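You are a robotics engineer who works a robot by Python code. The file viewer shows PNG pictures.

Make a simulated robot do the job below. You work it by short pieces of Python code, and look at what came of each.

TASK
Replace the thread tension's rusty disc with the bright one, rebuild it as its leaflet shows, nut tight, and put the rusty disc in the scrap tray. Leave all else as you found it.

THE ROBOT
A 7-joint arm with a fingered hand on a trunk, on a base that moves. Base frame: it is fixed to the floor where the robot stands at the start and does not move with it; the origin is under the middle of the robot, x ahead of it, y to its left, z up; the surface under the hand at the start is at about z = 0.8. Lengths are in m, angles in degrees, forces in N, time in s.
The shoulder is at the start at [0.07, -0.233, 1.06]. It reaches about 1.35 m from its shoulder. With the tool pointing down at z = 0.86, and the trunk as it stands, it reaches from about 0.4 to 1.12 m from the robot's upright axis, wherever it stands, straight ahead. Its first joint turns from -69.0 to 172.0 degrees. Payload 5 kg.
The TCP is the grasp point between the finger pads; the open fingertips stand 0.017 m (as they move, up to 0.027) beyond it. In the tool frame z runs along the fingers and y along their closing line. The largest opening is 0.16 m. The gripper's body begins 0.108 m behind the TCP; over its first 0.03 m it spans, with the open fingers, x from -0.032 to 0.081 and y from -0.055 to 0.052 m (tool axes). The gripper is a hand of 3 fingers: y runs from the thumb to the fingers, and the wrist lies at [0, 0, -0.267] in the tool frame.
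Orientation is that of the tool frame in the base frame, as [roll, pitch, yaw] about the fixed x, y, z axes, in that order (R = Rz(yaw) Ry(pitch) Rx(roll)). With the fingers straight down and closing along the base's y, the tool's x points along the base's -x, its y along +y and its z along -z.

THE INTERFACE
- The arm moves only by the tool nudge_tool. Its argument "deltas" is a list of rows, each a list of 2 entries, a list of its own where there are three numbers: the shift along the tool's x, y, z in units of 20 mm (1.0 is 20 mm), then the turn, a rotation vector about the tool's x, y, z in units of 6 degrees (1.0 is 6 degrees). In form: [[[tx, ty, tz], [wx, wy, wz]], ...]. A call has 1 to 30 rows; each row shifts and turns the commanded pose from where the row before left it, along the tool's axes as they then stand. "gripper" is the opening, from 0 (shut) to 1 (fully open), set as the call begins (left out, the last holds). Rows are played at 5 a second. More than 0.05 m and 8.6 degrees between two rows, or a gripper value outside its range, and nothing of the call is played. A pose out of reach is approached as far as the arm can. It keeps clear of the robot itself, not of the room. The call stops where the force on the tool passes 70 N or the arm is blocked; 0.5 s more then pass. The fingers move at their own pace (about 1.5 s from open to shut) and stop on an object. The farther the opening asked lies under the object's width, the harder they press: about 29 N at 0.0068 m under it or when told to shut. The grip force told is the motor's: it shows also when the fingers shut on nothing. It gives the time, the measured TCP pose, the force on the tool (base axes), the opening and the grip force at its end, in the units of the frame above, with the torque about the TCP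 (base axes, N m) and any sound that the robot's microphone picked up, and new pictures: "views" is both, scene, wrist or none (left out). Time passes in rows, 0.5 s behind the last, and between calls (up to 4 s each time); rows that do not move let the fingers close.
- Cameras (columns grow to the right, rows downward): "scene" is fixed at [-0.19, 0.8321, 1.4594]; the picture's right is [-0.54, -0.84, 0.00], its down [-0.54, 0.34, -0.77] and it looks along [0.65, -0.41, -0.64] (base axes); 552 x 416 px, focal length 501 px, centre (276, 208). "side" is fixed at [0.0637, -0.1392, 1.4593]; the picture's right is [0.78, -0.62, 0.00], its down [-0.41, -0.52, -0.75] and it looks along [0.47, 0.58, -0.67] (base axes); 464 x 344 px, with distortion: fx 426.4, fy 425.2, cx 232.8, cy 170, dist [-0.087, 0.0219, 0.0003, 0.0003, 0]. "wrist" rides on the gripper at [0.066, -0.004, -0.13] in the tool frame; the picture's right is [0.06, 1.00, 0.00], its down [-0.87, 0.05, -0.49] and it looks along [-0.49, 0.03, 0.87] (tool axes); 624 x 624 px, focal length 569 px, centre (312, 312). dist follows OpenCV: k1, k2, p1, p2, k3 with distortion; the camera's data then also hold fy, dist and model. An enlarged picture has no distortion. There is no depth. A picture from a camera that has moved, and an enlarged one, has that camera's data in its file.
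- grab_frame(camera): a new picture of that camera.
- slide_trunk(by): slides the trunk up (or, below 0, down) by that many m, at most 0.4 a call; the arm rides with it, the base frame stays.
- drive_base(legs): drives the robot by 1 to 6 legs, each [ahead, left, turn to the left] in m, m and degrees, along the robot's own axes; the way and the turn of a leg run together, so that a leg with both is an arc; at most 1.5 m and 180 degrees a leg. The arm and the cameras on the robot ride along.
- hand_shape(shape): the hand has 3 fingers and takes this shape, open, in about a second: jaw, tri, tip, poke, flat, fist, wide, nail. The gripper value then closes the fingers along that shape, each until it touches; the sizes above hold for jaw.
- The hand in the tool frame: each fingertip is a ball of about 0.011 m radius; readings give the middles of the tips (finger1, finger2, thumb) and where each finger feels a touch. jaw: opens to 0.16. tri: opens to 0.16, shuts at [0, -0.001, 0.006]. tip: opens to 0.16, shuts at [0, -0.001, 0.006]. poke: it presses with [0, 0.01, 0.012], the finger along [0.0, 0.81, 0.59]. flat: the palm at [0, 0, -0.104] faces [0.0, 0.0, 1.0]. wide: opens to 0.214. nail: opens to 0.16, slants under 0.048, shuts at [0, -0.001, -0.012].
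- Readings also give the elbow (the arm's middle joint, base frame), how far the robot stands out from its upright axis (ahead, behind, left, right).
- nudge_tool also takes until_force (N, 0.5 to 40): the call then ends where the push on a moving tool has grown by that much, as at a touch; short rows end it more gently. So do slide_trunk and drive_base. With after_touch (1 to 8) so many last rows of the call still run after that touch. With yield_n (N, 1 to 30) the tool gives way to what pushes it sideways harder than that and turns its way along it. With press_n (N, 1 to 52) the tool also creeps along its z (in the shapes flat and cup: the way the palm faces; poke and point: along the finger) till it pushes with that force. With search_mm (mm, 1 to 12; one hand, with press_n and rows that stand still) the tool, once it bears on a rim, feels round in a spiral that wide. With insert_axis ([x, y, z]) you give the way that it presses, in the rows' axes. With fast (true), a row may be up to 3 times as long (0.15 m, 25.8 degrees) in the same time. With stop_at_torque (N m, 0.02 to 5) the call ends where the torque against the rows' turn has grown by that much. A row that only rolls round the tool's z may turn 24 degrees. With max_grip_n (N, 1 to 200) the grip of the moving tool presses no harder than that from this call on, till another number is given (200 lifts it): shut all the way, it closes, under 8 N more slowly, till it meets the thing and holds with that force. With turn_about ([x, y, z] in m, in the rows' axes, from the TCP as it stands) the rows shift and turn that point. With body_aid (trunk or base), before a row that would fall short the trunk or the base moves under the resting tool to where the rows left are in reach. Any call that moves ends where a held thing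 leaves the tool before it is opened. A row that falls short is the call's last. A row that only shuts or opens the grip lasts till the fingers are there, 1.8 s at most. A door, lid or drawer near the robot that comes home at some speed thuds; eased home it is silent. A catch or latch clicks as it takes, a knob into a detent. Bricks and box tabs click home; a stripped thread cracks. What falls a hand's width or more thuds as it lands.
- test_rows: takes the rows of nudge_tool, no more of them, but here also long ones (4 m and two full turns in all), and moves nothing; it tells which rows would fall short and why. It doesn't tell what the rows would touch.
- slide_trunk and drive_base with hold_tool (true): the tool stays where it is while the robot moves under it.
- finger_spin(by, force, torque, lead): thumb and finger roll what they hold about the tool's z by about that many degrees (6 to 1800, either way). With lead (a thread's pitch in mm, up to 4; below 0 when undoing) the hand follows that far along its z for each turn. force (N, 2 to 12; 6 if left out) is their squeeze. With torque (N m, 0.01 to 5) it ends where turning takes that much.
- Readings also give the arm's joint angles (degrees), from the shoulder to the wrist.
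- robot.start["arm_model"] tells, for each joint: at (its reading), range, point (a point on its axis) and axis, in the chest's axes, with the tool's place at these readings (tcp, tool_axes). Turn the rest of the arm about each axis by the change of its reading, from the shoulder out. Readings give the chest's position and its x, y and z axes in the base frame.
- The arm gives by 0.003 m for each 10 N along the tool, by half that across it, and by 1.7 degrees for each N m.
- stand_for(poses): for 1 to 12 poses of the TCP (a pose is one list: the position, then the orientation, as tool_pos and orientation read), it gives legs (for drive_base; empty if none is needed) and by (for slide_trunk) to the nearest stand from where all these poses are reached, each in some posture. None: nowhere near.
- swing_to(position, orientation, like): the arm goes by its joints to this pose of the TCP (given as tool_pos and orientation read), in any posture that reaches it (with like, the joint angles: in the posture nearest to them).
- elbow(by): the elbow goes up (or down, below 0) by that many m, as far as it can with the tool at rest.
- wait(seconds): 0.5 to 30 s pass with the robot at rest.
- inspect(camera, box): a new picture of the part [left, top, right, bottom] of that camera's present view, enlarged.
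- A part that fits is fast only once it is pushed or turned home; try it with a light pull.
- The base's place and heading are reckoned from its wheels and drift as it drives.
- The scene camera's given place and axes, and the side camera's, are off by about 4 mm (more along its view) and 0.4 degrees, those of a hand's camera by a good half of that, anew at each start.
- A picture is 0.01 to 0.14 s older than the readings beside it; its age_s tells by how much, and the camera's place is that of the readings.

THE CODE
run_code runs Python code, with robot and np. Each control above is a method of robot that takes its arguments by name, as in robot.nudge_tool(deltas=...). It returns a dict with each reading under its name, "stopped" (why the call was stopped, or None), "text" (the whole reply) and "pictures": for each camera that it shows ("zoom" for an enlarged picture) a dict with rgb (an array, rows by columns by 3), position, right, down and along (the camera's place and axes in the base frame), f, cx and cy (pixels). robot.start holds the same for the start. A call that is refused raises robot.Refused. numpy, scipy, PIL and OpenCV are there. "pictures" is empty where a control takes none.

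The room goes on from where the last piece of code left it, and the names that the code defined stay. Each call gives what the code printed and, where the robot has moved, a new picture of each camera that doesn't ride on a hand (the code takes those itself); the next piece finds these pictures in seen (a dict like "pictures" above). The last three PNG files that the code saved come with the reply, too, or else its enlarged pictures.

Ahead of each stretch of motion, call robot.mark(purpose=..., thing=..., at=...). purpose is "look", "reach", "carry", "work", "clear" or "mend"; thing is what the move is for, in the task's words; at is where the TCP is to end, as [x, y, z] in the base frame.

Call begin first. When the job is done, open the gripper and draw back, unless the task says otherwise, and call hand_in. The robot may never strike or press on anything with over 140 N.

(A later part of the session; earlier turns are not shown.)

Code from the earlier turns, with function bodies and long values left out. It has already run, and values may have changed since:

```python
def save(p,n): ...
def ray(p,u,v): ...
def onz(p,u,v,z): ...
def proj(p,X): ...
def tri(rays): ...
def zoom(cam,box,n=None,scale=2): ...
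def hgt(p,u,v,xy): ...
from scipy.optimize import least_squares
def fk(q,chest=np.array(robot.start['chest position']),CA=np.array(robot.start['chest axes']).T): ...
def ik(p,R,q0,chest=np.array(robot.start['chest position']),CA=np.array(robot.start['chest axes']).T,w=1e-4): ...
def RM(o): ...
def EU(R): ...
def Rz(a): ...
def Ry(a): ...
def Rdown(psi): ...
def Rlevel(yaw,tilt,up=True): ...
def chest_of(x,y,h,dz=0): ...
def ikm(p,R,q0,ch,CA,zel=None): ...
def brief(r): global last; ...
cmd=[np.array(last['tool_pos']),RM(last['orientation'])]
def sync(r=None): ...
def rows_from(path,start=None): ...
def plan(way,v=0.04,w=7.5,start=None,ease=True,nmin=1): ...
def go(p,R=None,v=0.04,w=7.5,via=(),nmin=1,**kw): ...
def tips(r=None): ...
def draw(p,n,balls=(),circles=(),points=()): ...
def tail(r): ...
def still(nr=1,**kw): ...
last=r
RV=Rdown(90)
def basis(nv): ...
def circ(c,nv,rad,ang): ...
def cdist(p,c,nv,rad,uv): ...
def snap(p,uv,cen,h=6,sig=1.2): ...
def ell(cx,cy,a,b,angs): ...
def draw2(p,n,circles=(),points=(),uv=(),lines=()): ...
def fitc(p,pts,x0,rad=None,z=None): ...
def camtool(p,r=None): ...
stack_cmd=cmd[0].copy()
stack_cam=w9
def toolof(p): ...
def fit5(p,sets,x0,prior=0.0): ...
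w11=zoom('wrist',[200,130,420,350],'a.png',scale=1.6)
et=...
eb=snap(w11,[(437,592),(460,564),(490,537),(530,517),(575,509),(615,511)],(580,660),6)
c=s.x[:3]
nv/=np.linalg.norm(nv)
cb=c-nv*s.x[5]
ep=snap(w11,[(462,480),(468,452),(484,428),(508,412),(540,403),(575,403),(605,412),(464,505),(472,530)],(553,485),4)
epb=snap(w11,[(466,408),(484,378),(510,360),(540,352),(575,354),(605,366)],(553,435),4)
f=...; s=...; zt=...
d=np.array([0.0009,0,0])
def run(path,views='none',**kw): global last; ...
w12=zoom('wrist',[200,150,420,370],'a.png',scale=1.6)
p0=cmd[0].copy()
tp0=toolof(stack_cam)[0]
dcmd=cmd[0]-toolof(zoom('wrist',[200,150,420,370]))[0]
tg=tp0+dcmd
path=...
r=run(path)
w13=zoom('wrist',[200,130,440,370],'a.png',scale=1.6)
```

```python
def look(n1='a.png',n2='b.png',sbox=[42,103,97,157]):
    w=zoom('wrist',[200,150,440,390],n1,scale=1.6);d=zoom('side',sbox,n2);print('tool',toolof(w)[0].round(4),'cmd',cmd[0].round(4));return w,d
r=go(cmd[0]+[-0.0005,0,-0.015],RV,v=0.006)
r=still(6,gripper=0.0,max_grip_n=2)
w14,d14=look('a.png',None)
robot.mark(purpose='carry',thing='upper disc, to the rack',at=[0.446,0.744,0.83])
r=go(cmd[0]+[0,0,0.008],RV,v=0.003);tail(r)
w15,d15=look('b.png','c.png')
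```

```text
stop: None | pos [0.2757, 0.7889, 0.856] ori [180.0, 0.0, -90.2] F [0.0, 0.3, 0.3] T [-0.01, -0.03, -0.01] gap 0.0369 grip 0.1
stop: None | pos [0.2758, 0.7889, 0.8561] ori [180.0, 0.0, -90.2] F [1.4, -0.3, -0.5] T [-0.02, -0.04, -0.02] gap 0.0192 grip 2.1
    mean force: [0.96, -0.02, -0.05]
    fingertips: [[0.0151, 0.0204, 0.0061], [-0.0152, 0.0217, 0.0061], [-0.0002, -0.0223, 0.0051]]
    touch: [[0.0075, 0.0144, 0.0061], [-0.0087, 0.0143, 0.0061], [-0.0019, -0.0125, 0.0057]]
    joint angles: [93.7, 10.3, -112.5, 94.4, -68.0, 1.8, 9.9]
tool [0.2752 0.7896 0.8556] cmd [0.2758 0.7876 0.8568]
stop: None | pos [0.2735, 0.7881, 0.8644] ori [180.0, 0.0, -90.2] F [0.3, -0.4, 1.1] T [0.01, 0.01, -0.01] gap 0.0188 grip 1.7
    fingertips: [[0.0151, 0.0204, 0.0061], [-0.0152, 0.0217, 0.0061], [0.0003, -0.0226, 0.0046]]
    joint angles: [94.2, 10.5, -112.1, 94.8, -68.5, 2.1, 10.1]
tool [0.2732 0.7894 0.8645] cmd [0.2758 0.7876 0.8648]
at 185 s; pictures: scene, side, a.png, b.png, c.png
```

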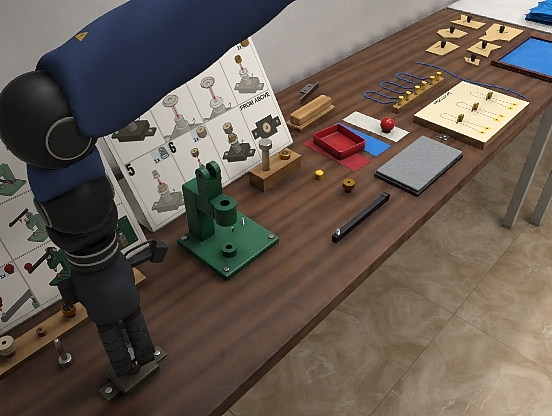

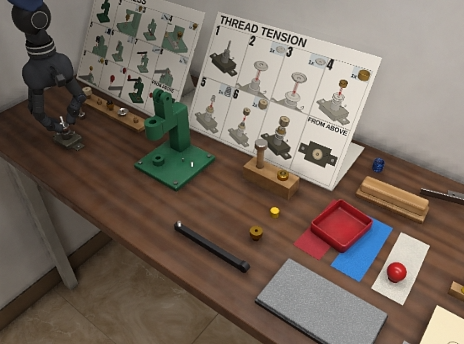

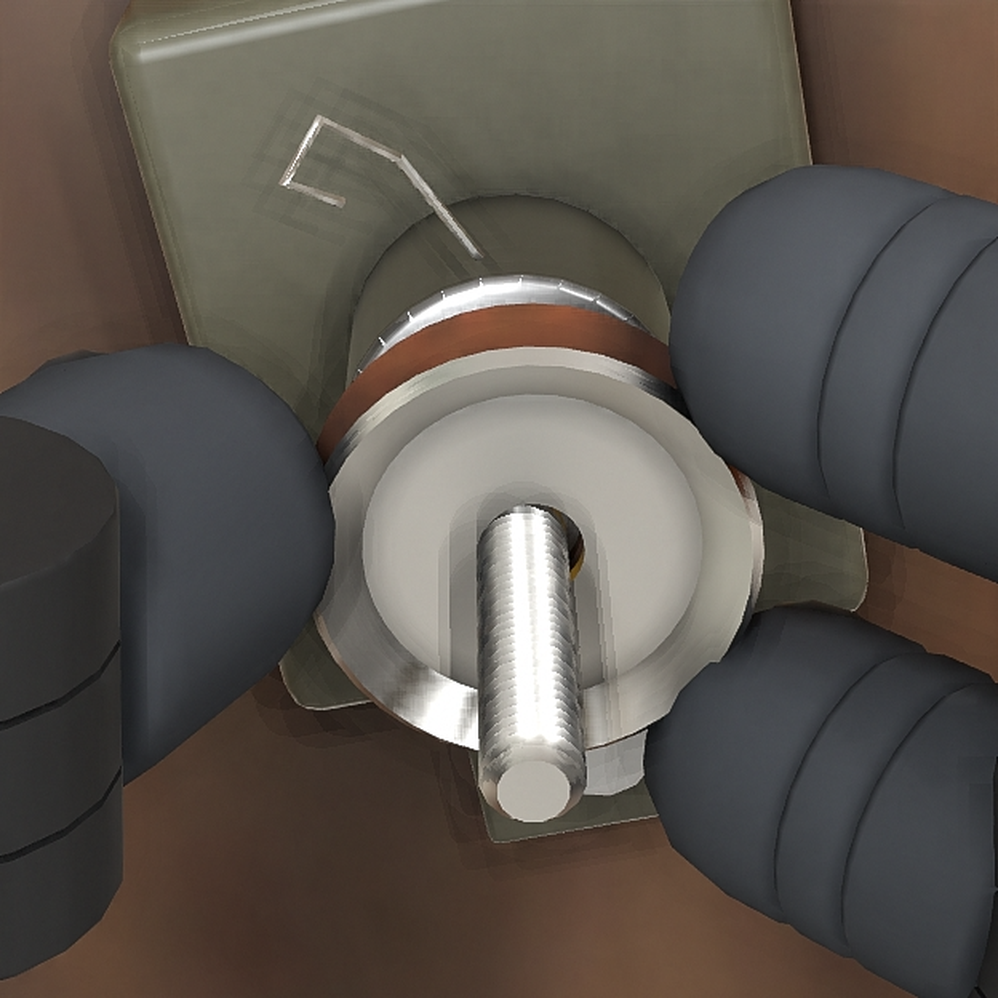

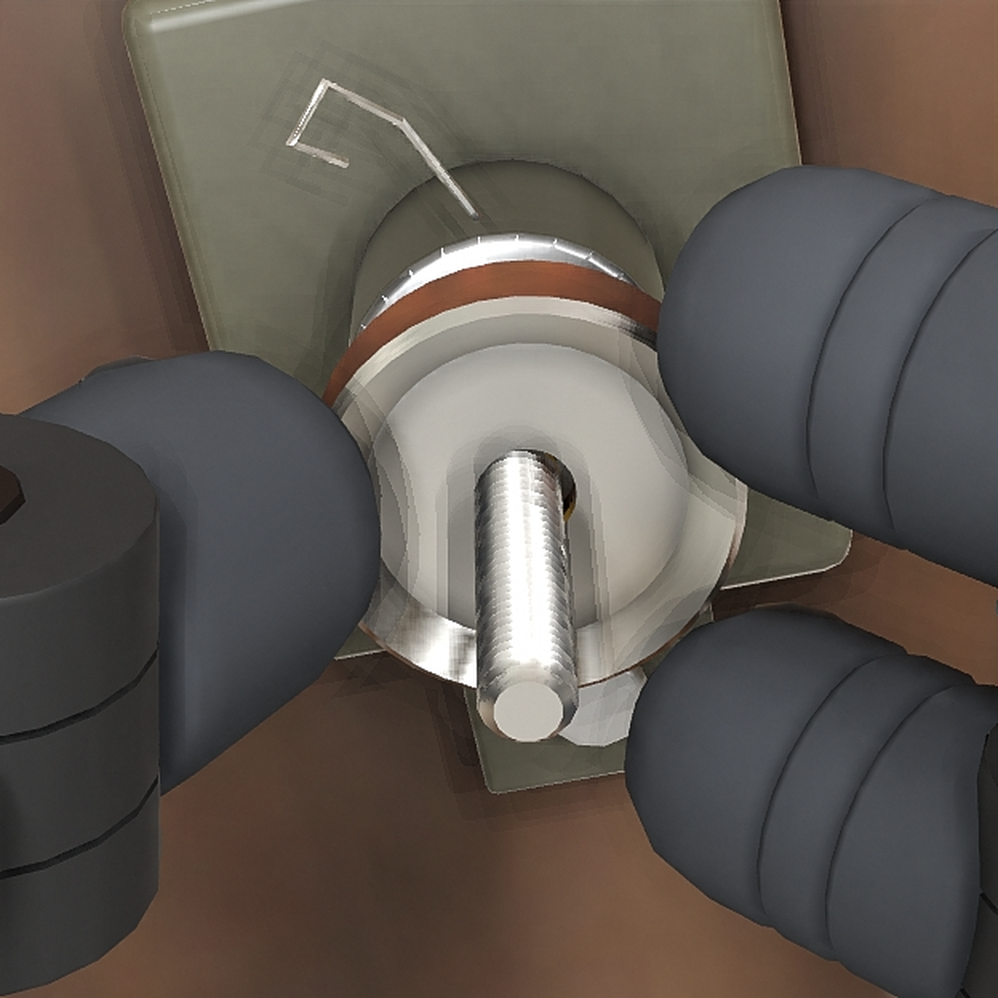

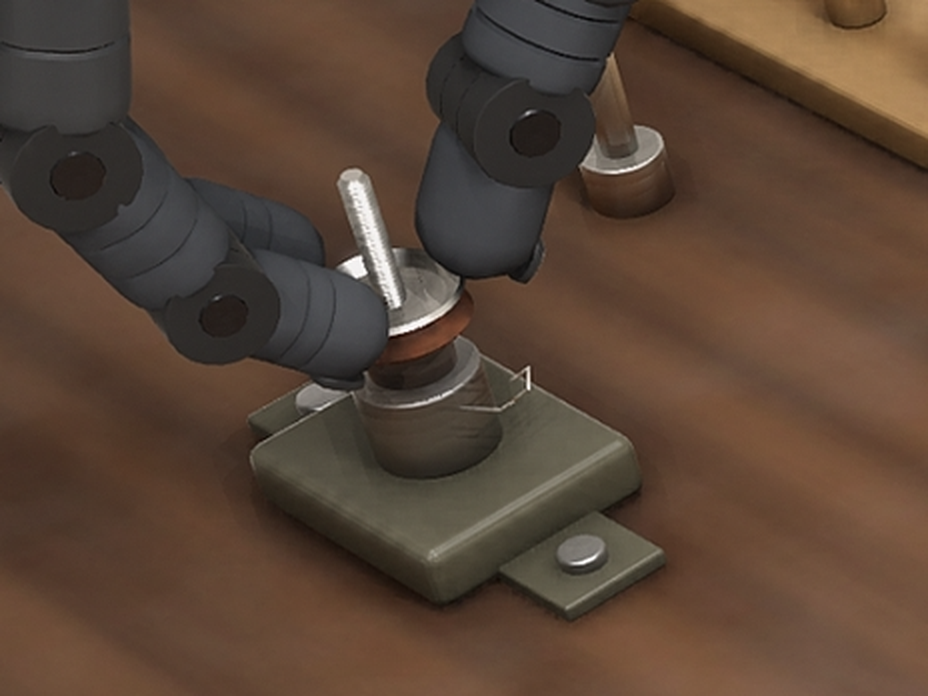

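```python
def intool(p,X):
    tp,tR=toolof(p);return tR.T@(np.array(X)-tp)
ef=snap(w14,ell(532,548,169,154,list(range(-180,60,15))+[120,135,150,165]),(532,548),5)
eo=snap(w14,[(345,450),(380,405),(430,370),(480,352),(530,347),(580,352),(630,369),(756,510),(762,560),(335,655),(370,700),(420,733),(460,745),(600,745),(630,737)],(532,548),5)
RD=0.0147
c,nv,e=fit5(w14,[(eo,RD,0)],[0.27,0.79,0.85],prior=200);print(c,nv,e,intool(w14,c))
print(fitc(w14,ef,c,z=c[2]-0.0015))
robot.mark(purpose='mend',thing='upper disc',at=[0.2765,0.788,0.856])
r=go(cmd[0]+[0.0015,0,-0.008],RV,v=0.003,gripper=0.22)
r=still(5,gripper=0.0,max_grip_n=8)
w16,d16=look('a.png',None)
p=cmd[0]+[0,0,0.002]
r=run([(p,RV)]*5);tail(r)
w17,d17=look('b.png','c.png')
```

```text
[0.27012745 0.79098087 0.84962297] [-0.00170634  0.00913562  0.99995681] 1.3942677032282926 [-0.00130745  0.00501887  0.00596704]
(array([0.27014693, 0.79106253, 0.84812297]), np.float64(0.010961972109133779), np.float64(0.293497247230315))
stop: None | pos [0.276, 0.7879, 0.8567] ori [180.0, 0.0, -90.2] F [0.2, 0.0, -0.3] T [0.02, -0.01, 0.01] gap 0.0357 grip 0.0
stop: None | pos [0.276, 0.789, 0.8572] ori [180.0, 0.0, -90.2] F [2.1, 0.5, 1.6] T [0.0, -0.05, -0.02] gap 0.0191 grip 7.3
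    mean force: [0.67, 0.07, 0.3]
    fingertips: [[0.0146, 0.0203, 0.006], [-0.0155, 0.0211, 0.0057], [-0.0004, -0.0198, 0.0046]]
    touch: [[0.008, 0.0149, 0.007], [-0.0096, 0.0137, 0.0073], [-0.0008, -0.0112, 0.0067]]
    joint angles: [93.7, 10.3, -112.3, 94.3, -68.2, 1.8, 9.7]
tool [0.2749 0.7903 0.8576] cmd [0.2773 0.7876 0.8568]
stop: None | pos [0.2756, 0.7885, 0.8598] ori [180.0, 0.0, -90.2] F [0.6, -0.6, 3.4] T [0.0, -0.04, 0.03] gap 0.0202 grip 8.2
    mean force: [0.31, -0.16, 2.68]
    fingertips: [[0.0148, 0.0191, 0.0045], [-0.0155, 0.0211, 0.0057], [0.0, -0.0186, 0.0042]]
    touch: [[0.0072, 0.014, 0.0056], [-0.0097, 0.0143, 0.0048], [-0.0009, -0.0108, 0.0089]]
    joint angles: [93.8, 10.4, -112.2, 94.3, -68.3, 1.9, 9.7]
tool [0.2759 0.7896 0.8596] cmd [0.2773 0.7876 0.8588]
at 190 s; pictures: scene, side, a.png, b.png, c.png
```

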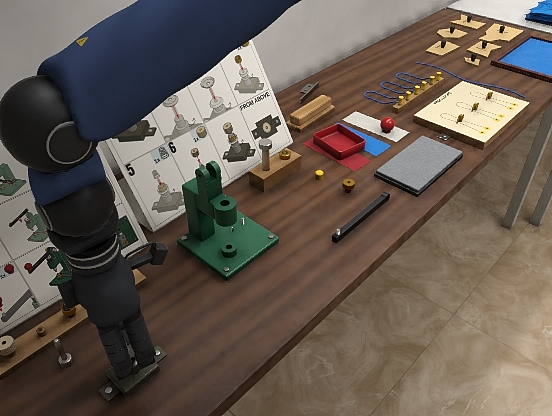

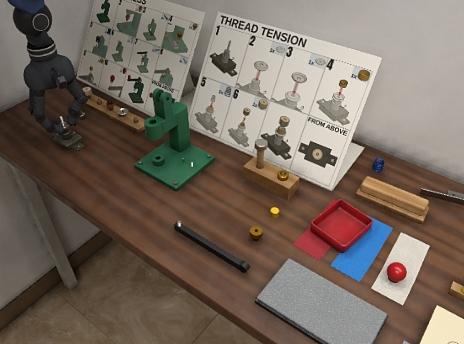

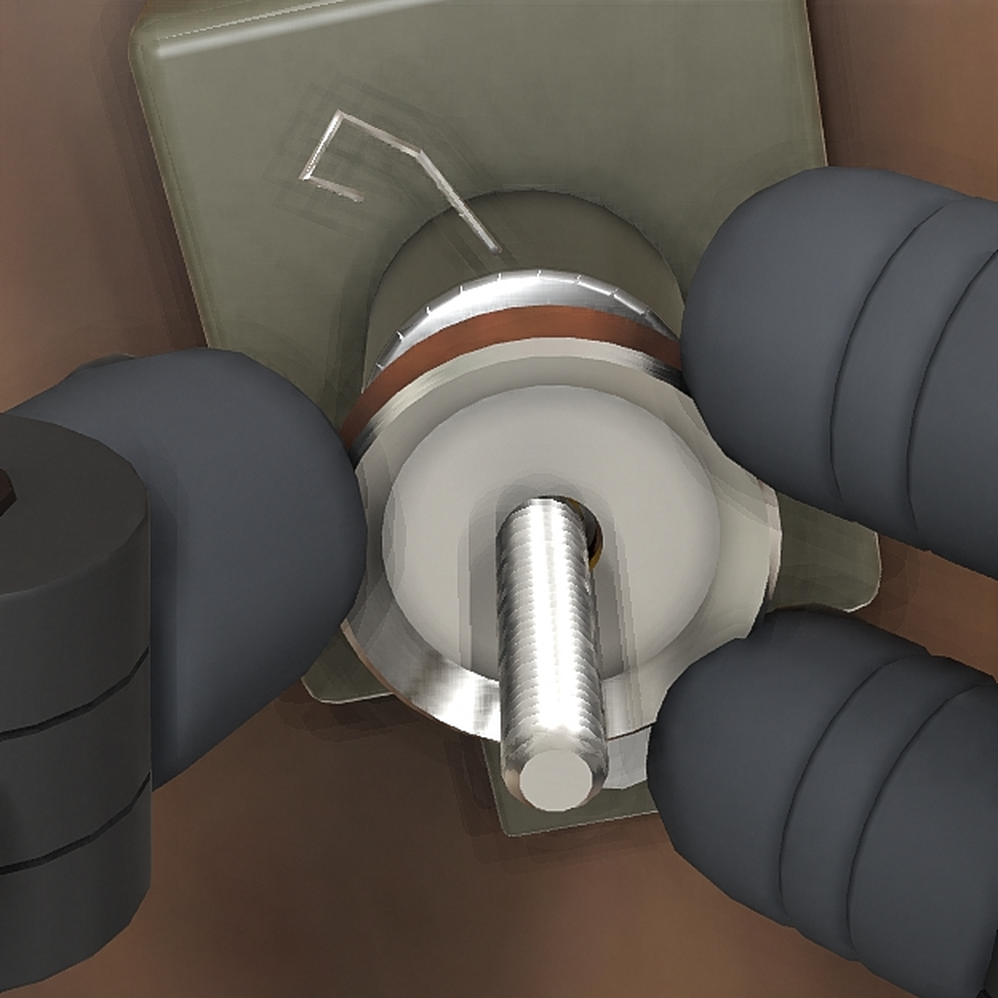

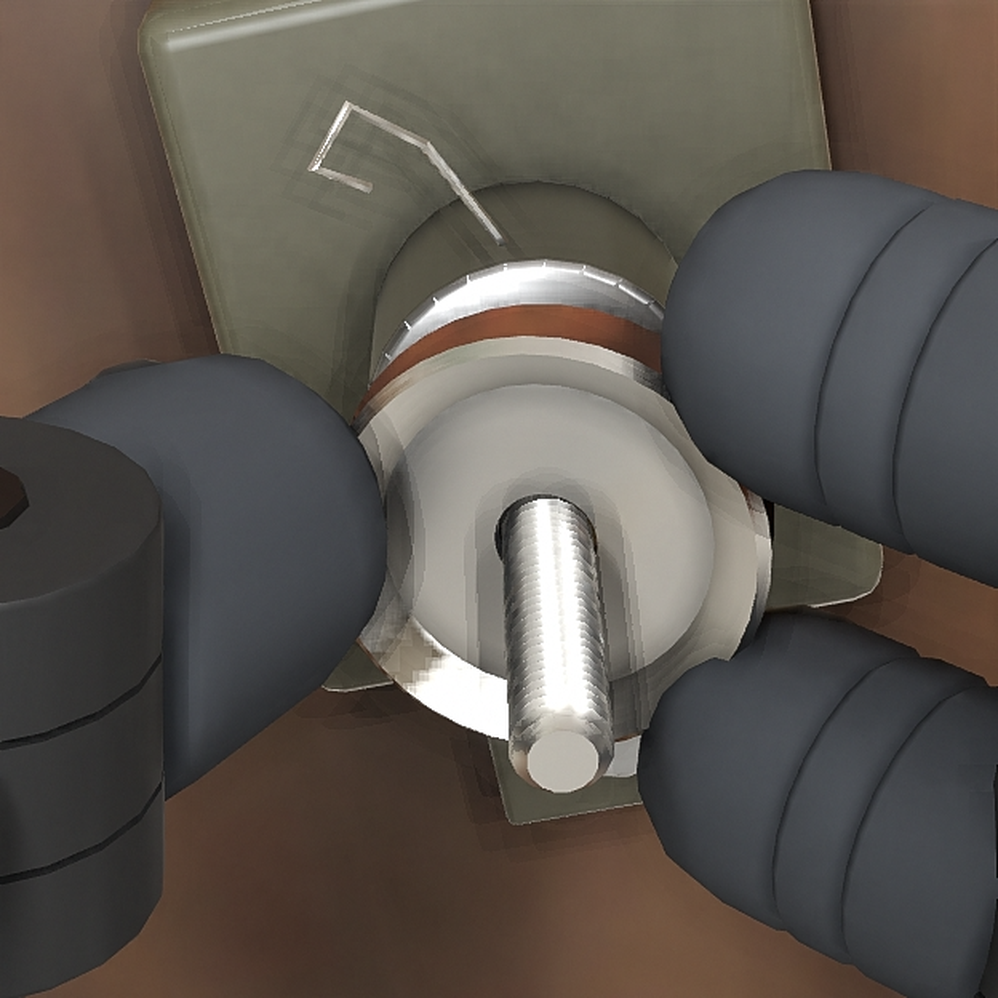

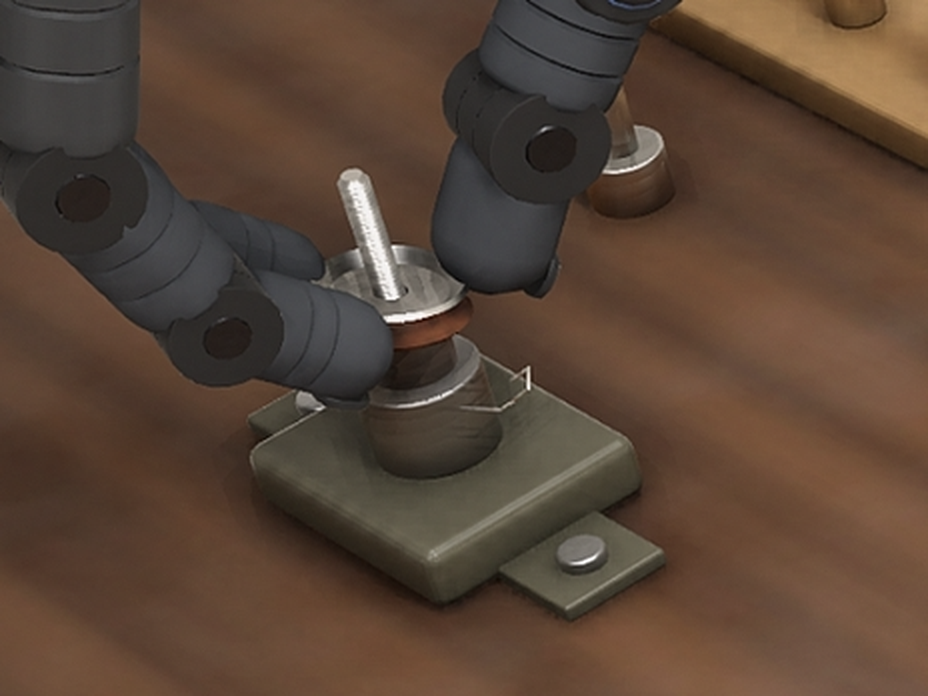

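```python
w18=zoom('wrist',[200,150,440,390],None,scale=1.6)
print(np.abs(w18['rgb'].astype(int)-w17['rgb'].astype(int)).mean())
zoom('side',[50,108,86,135],'a.png')
zoom('scene',[108,340,150,382],'b.png')
zoom('side',[25,70,115,138],'c.png')
```

```text
4.903207550705955
at 190 s; pictures: a.png, b.png, c.png
```

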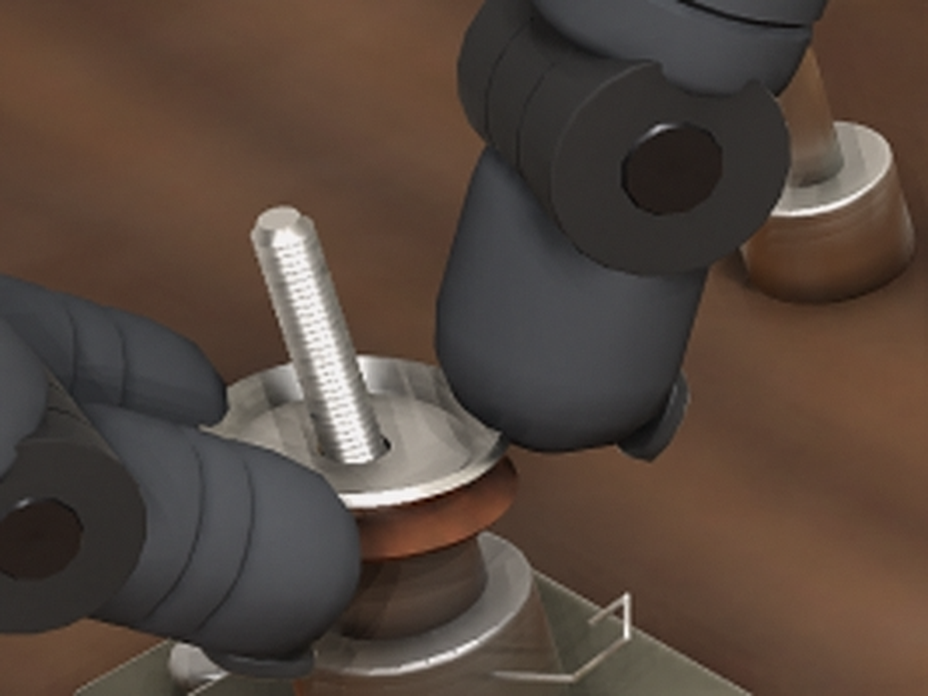

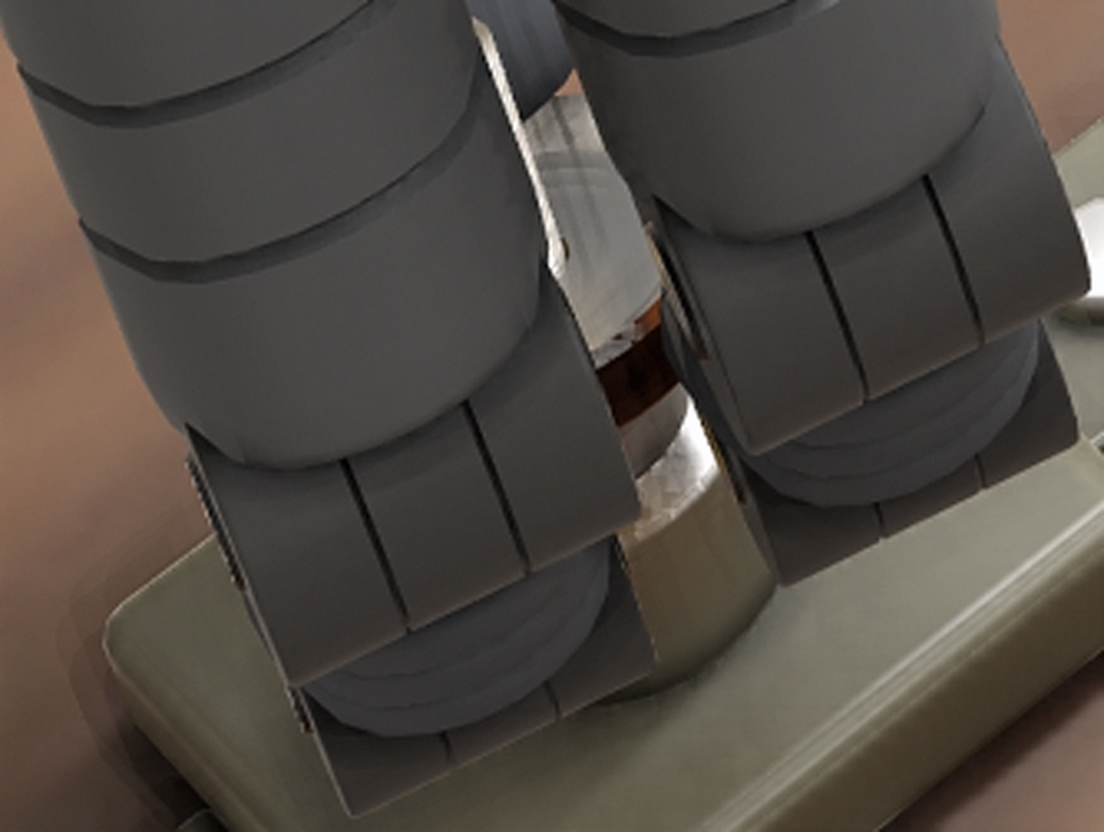

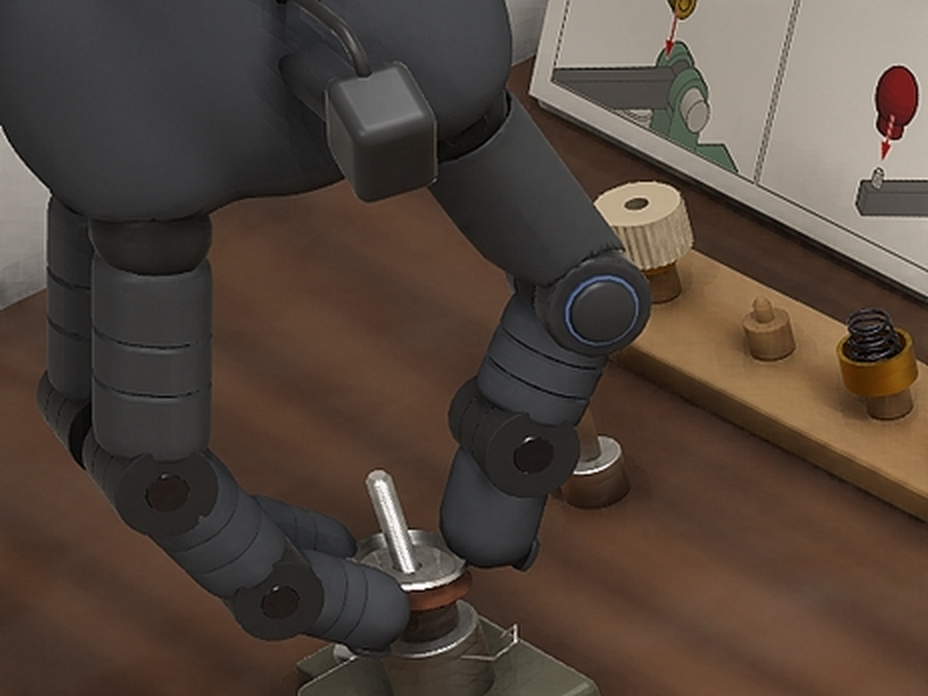

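```python
r=robot.hand_shape(shape='nail');brief(r);tail(r)
r=still(2,gripper=0.21,max_grip_n=5)
w19,d19=look('a.png','b.png',sbox=[35,95,105,148])
zoom('scene',[90,310,170,390],'c.png')
```

```text
stop: None | pos [0.276, 0.788, 0.858] ori [180.0, 0.0, -90.2] F [0.6, -0.4, -0.6] T [0.01, 0.01, -0.01] gap 0.1597 grip 0.1
    fingertips: [[0.0148, 0.0884, 0.0071], [-0.0154, 0.0881, 0.0079], [-0.0002, -0.0885, 0.006]]
    joint angles: [93.7, 10.4, -112.3, 94.3, -68.2, 1.9, 9.7]
stop: None | pos [0.2761, 0.788, 0.8579] ori [180.0, 0.0, -90.2] F [1.0, 0.3, 0.4] T [-0.01, -0.03, -0.02] gap 0.0341 grip 0.2
    mean force: [-0.06, 0.01, 0.03]
    fingertips: [[0.0154, 0.0271, -0.0116], [-0.0157, 0.0274, -0.0119], [-0.0002, -0.0305, -0.0132]]
    joint angles: [93.7, 10.4, -112.3, 94.3, -68.2, 1.9, 9.7]
tool [0.2766 0.7902 0.8584] cmd [0.2773 0.7876 0.8588]
at 194 s; pictures: scene, side, a.png, b.png, c.png
```

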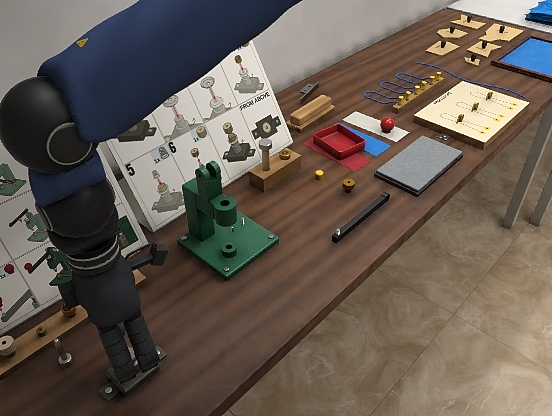

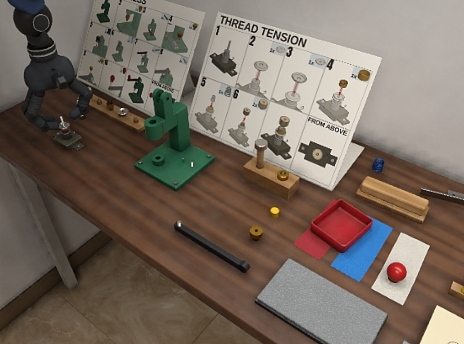

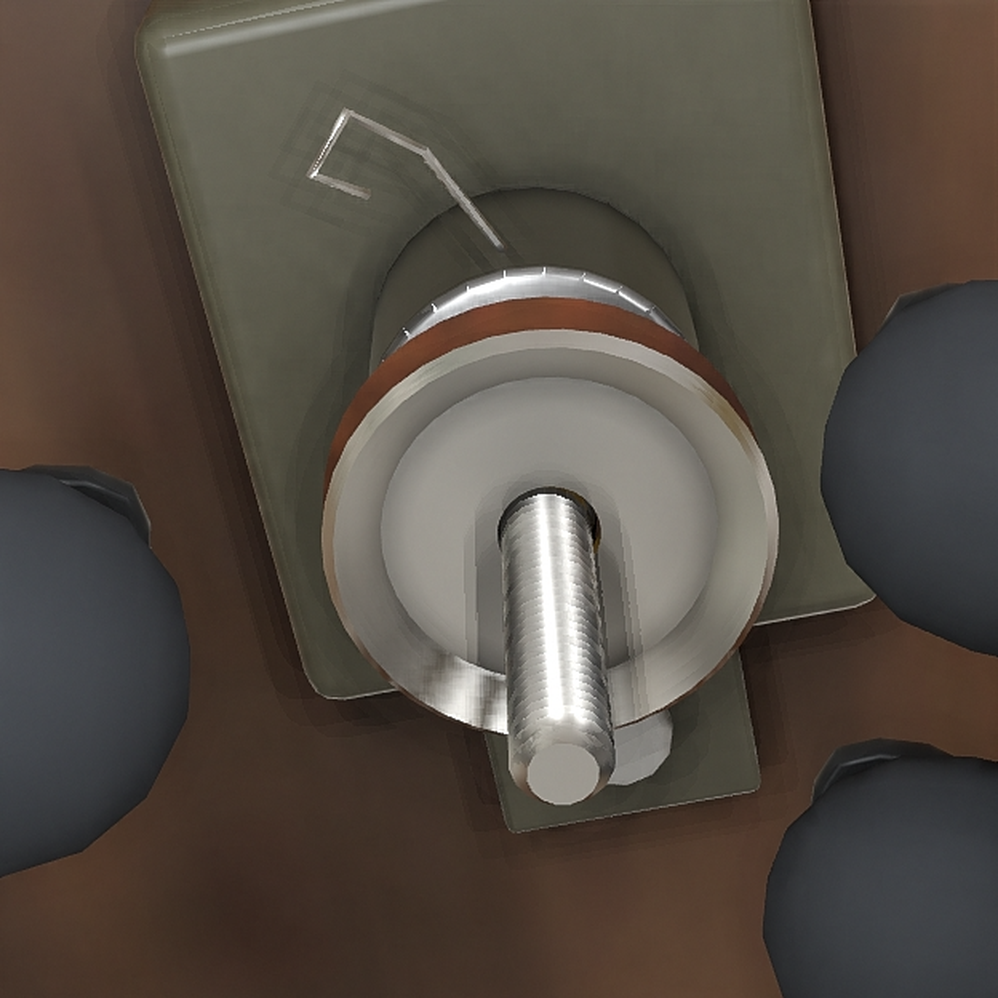

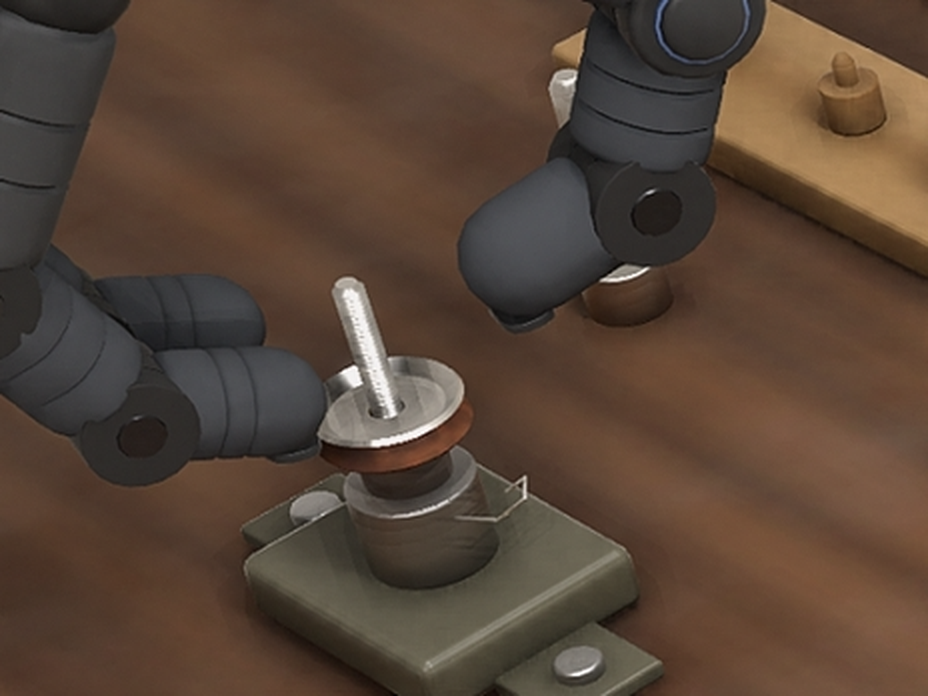

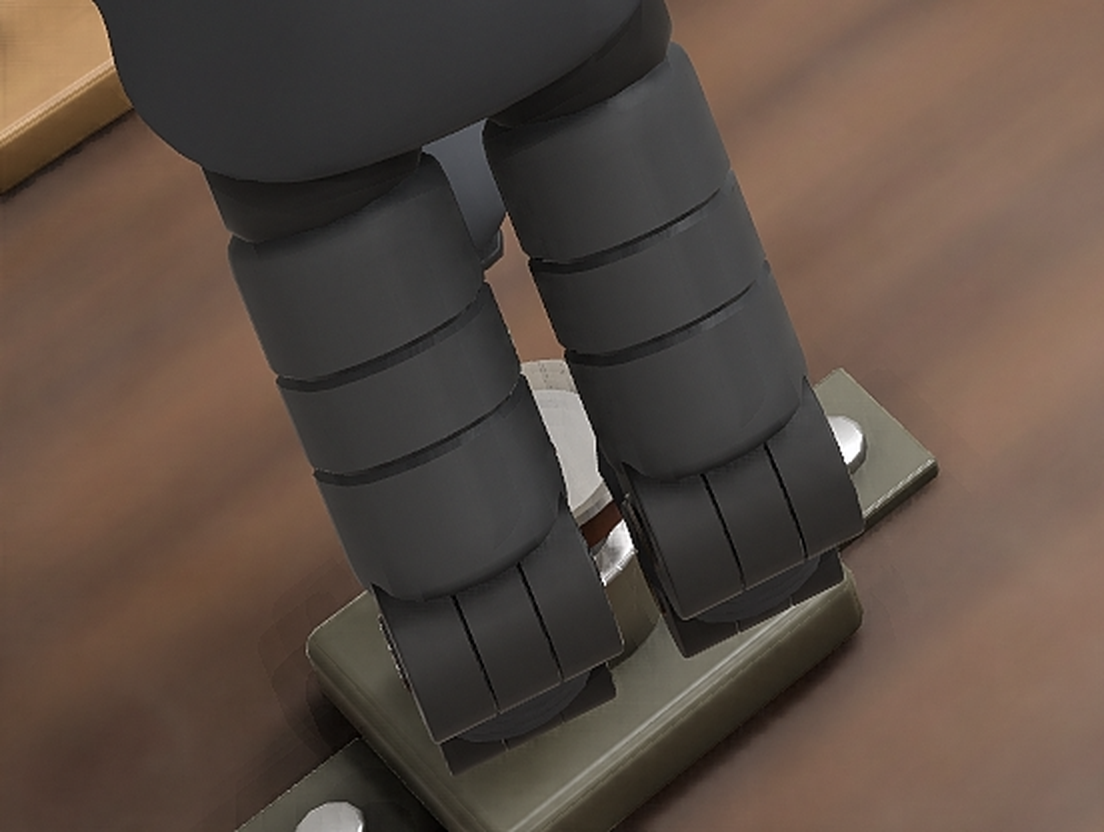

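```python
robot.mark(purpose='reach',thing='upper disc',at=[0.275,0.788,0.8465])
r=go(cmd[0]+[-0.001,0,-0.0115],RV,v=0.004)
r=still(6,gripper=0.0,max_grip_n=4)
w20,d20=look('a.png','b.png',sbox=[45,105,90,139])
```

```text
stop: None | pos [0.2749, 0.789, 0.8472] ori [180.0, 0.0, -90.2] F [0.4, 0.2, 0.4] T [-0.01, -0.02, -0.02] gap 0.0339 grip 0.0
stop: None | pos [0.2751, 0.7871, 0.8474] ori [179.8, 0.0, -90.1] F [-2.4, -3.3, 1.3] T [0.02, 0.02, 0.05] gap 0.0114 grip 4.1
    mean force: [-1.76, -1.75, 0.84]
    fingertips: [[0.0156, 0.0124, -0.0106], [-0.0148, 0.0198, -0.0108], [0.0002, -0.02, -0.0137]]
    touch: [[0.0089, 0.0071, -0.0034], [-0.0109, 0.012, -0.0031], [0.0004, -0.012, -0.0043]]
    joint angles: [93.0, 10.3, -112.6, 93.9, -67.8, 1.3, 9.4]
tool [0.2741 0.7892 0.8483] cmd [0.2763 0.7876 0.8473]
at 197 s; pictures: scene, side, a.png, b.png
```

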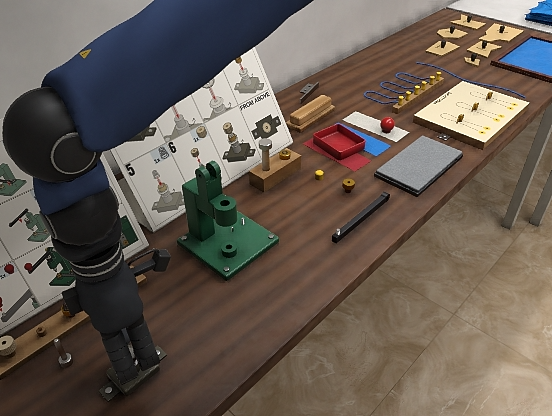

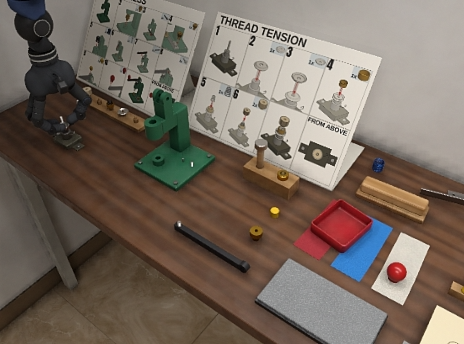

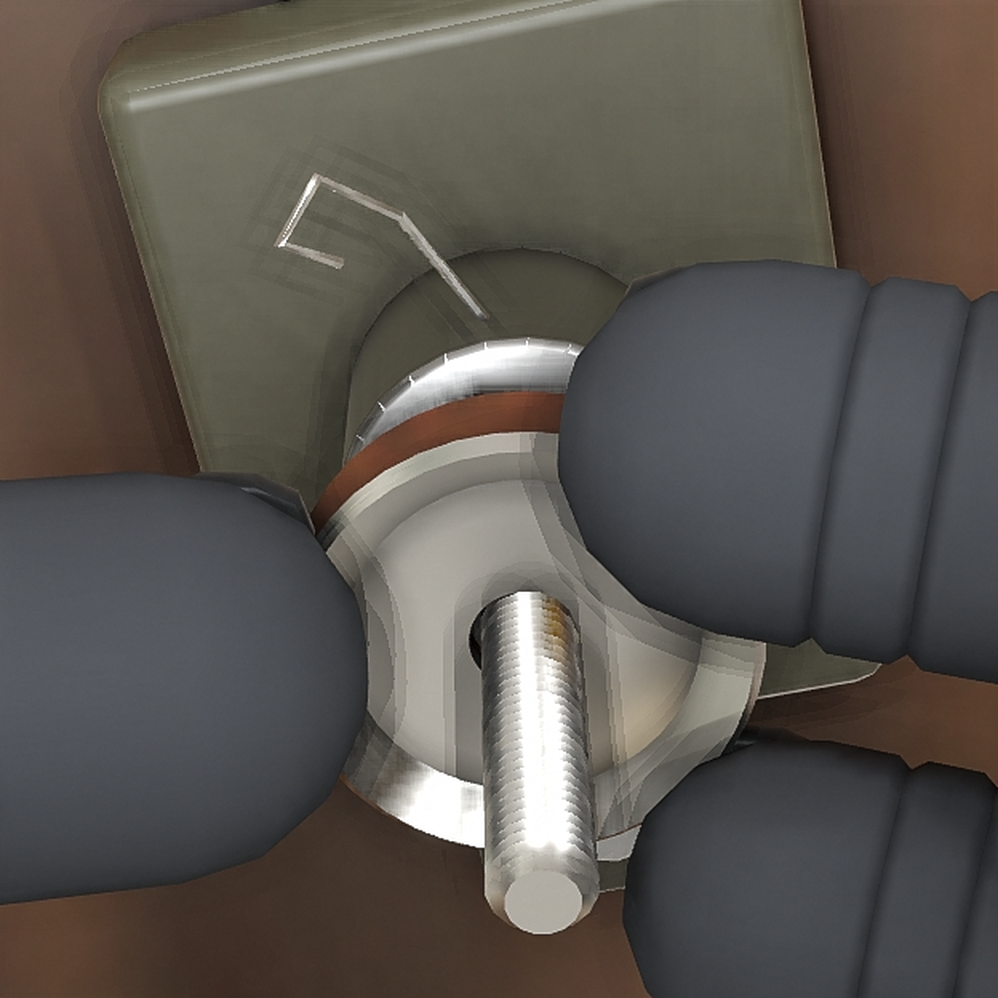

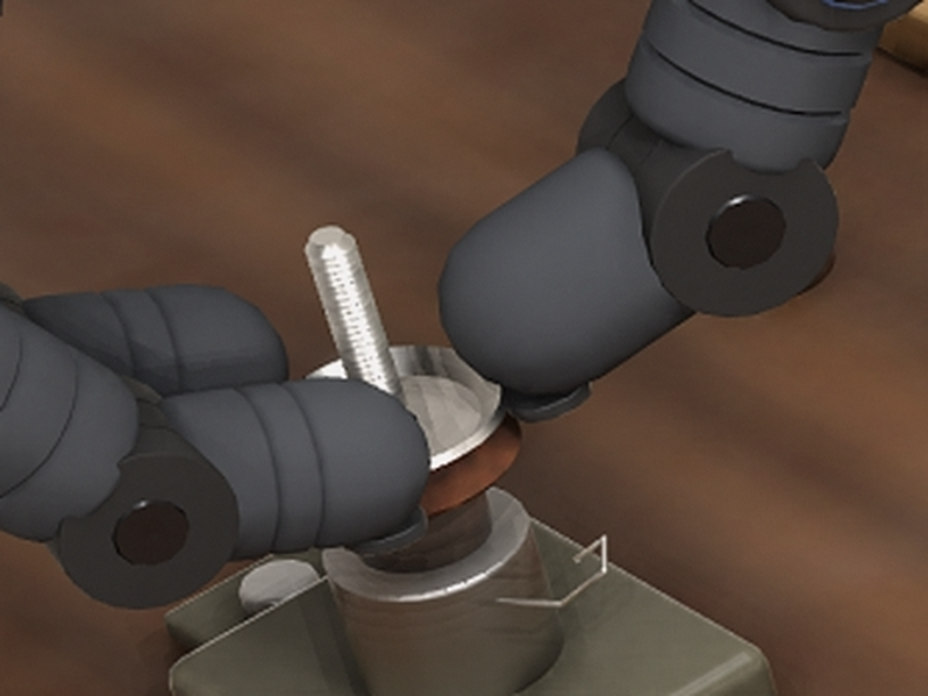

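```python
robot.mark(purpose='carry',thing='upper disc, to the rack',at=[0.446,0.744,0.825])
p0=cmd[0].copy()
r=run([(p0+[-0.0005,-0.001,0.001],RV),(p0+[-0.0007,-0.0012,0.003],RV),(p0+[-0.0007,-0.0012,0.006],RV),(p0+[-0.0007,-0.0012,0.008],RV)]+[(p0+[-0.0007,-0.0012,0.008],RV)]*2);tail(r)
w21,d21=look('a.png','b.png',sbox=[45,105,90,139])
```

```text
stop: None | pos [0.2737, 0.7865, 0.8563] ori [179.9, 0.1, -90.3] F [0.0, -0.6, 0.1] T [-0.01, -0.02, -0.02] gap 0.011 grip 2.9
    mean force: [0.1, -1.21, -0.28]
    fingertips: [[0.0156, 0.0124, -0.0106], [-0.0147, 0.0177, -0.0113], [0.0002, -0.02, -0.0137]]
    touch: [[0.0095, 0.0066, -0.0026], [-0.0101, 0.0116, -0.0023], [-0.0004, -0.0118, -0.0031]]
    joint angles: [93.5, 10.5, -112.2, 94.5, -68.3, 1.5, 9.8]
tool [0.2743 0.7886 0.8552] cmd [0.2756 0.7864 0.8553]
at 198 s; pictures: scene, side, a.png, b.png
```

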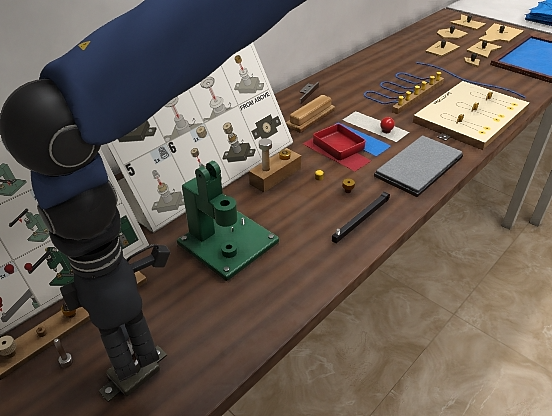

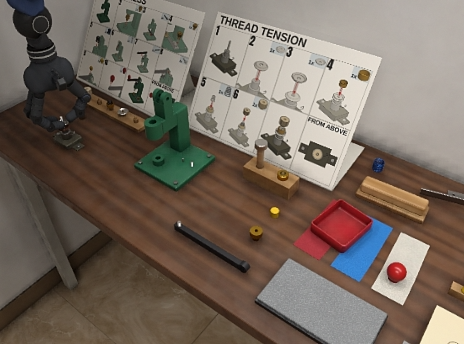

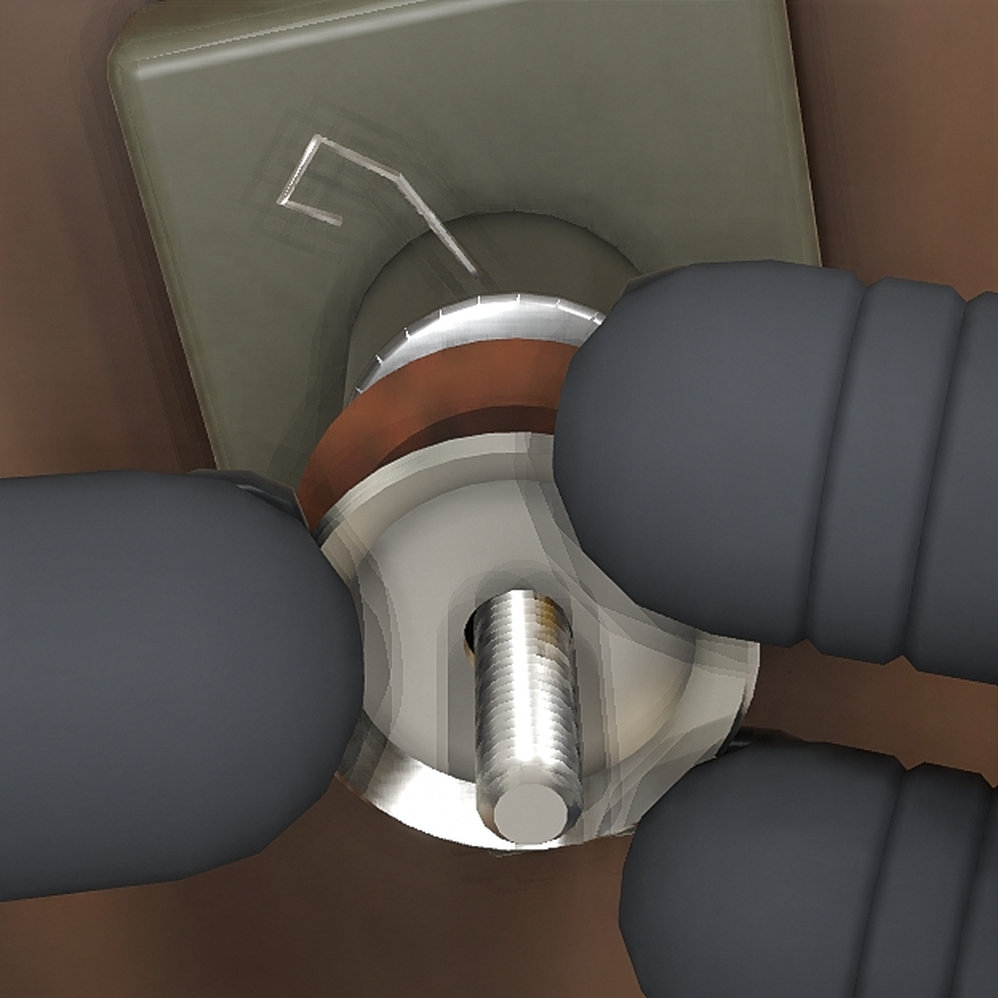

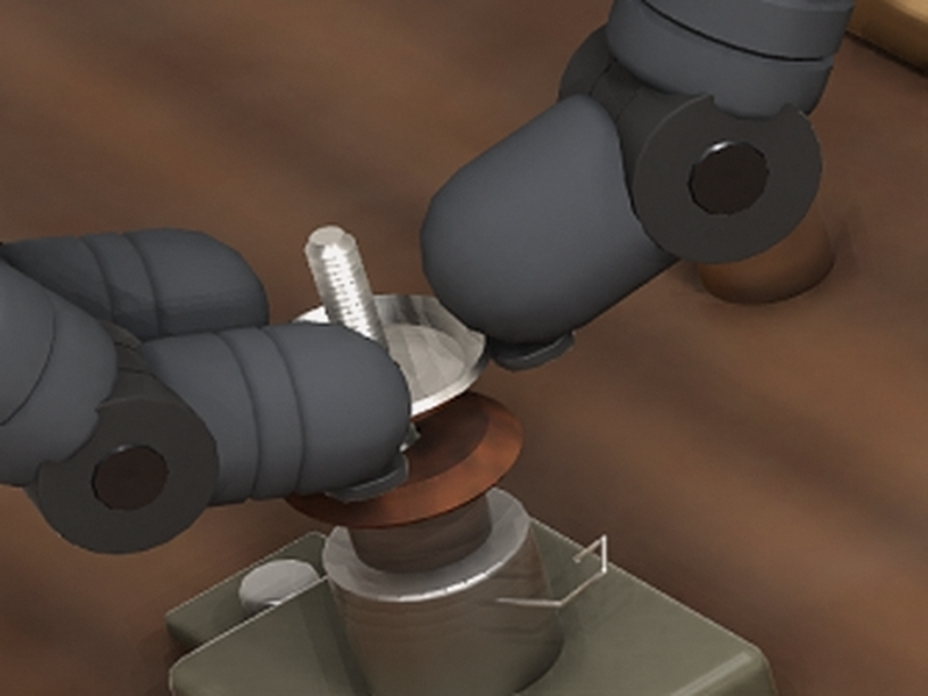

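```python
eo=snap(w21,[(335,515),(370,483),(420,453),(470,437),(520,432),(757,660),(752,705),(360,795),(400,825),(450,843)],(522,641),5)
ef=snap(w21,[(365,545),(400,510),(450,486),(500,479),(693,645),(680,705),(640,750),(400,748),(440,772)],(520,630),5)
c,nv,e=fit5(w21,[(eo,RD,0)],[0.27,0.79,0.858],prior=60);off=intool(w21,c);print(c,nv,e,off)
R70=Rdown(70)
peg1=np.array([0.4428,0.7447,0.821])
DC=np.array([0.0018,-0.0015,-0.0003])  # commanded minus wrist-camera tool place
tgt=peg1-R70@off+[0,0,0.026]+DC
p0=cmd[0].copy()
path=plan([(p0+[0,0,0.028],RV)],v=0.006,ease=False)
path+=plan([((0.31,0.78,0.895),Rdown(86)),((0.41,0.755,0.88),Rdown(73)),(tgt,R70)],start=path[-1],v=0.018)
r=run(path);tail(r)
w22,d22=look('a.png','b.png',sbox=[100,90,160,135])
zoom('scene',[95,250,165,310],'c.png')
```

```text
[0.26996342 0.79218198 0.85718324] [ 0.01775301 -0.00104366  0.99984186] 1.2046505420058462 [-0.00357777  0.00430102 -0.00195963]
stop: None | pos [0.4462, 0.7381, 0.8441] ori [-179.8, 0.0, -110.0] F [-0.3, 0.3, 0.2] T [-0.01, -0.02, 0.0] gap 0.011 grip 2.6
    fingertips: [[0.0156, 0.0124, -0.0106], [-0.0147, 0.0177, -0.0113], [0.0002, -0.02, -0.0137]]
    touch: [[0.0078, 0.0076, -0.0033], [-0.0095, 0.0116, -0.003], [-0.0014, -0.0127, -0.0029]]
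    joint angles: [90.6, 13.2, -112.1, 74.4, -68.8, 5.8, 8.1]
tool [0.4457 0.7389 0.8454] cmd [0.4474 0.7384 0.8447]
at 202 s; pictures: scene, side, a.png, b.png, c.png
```

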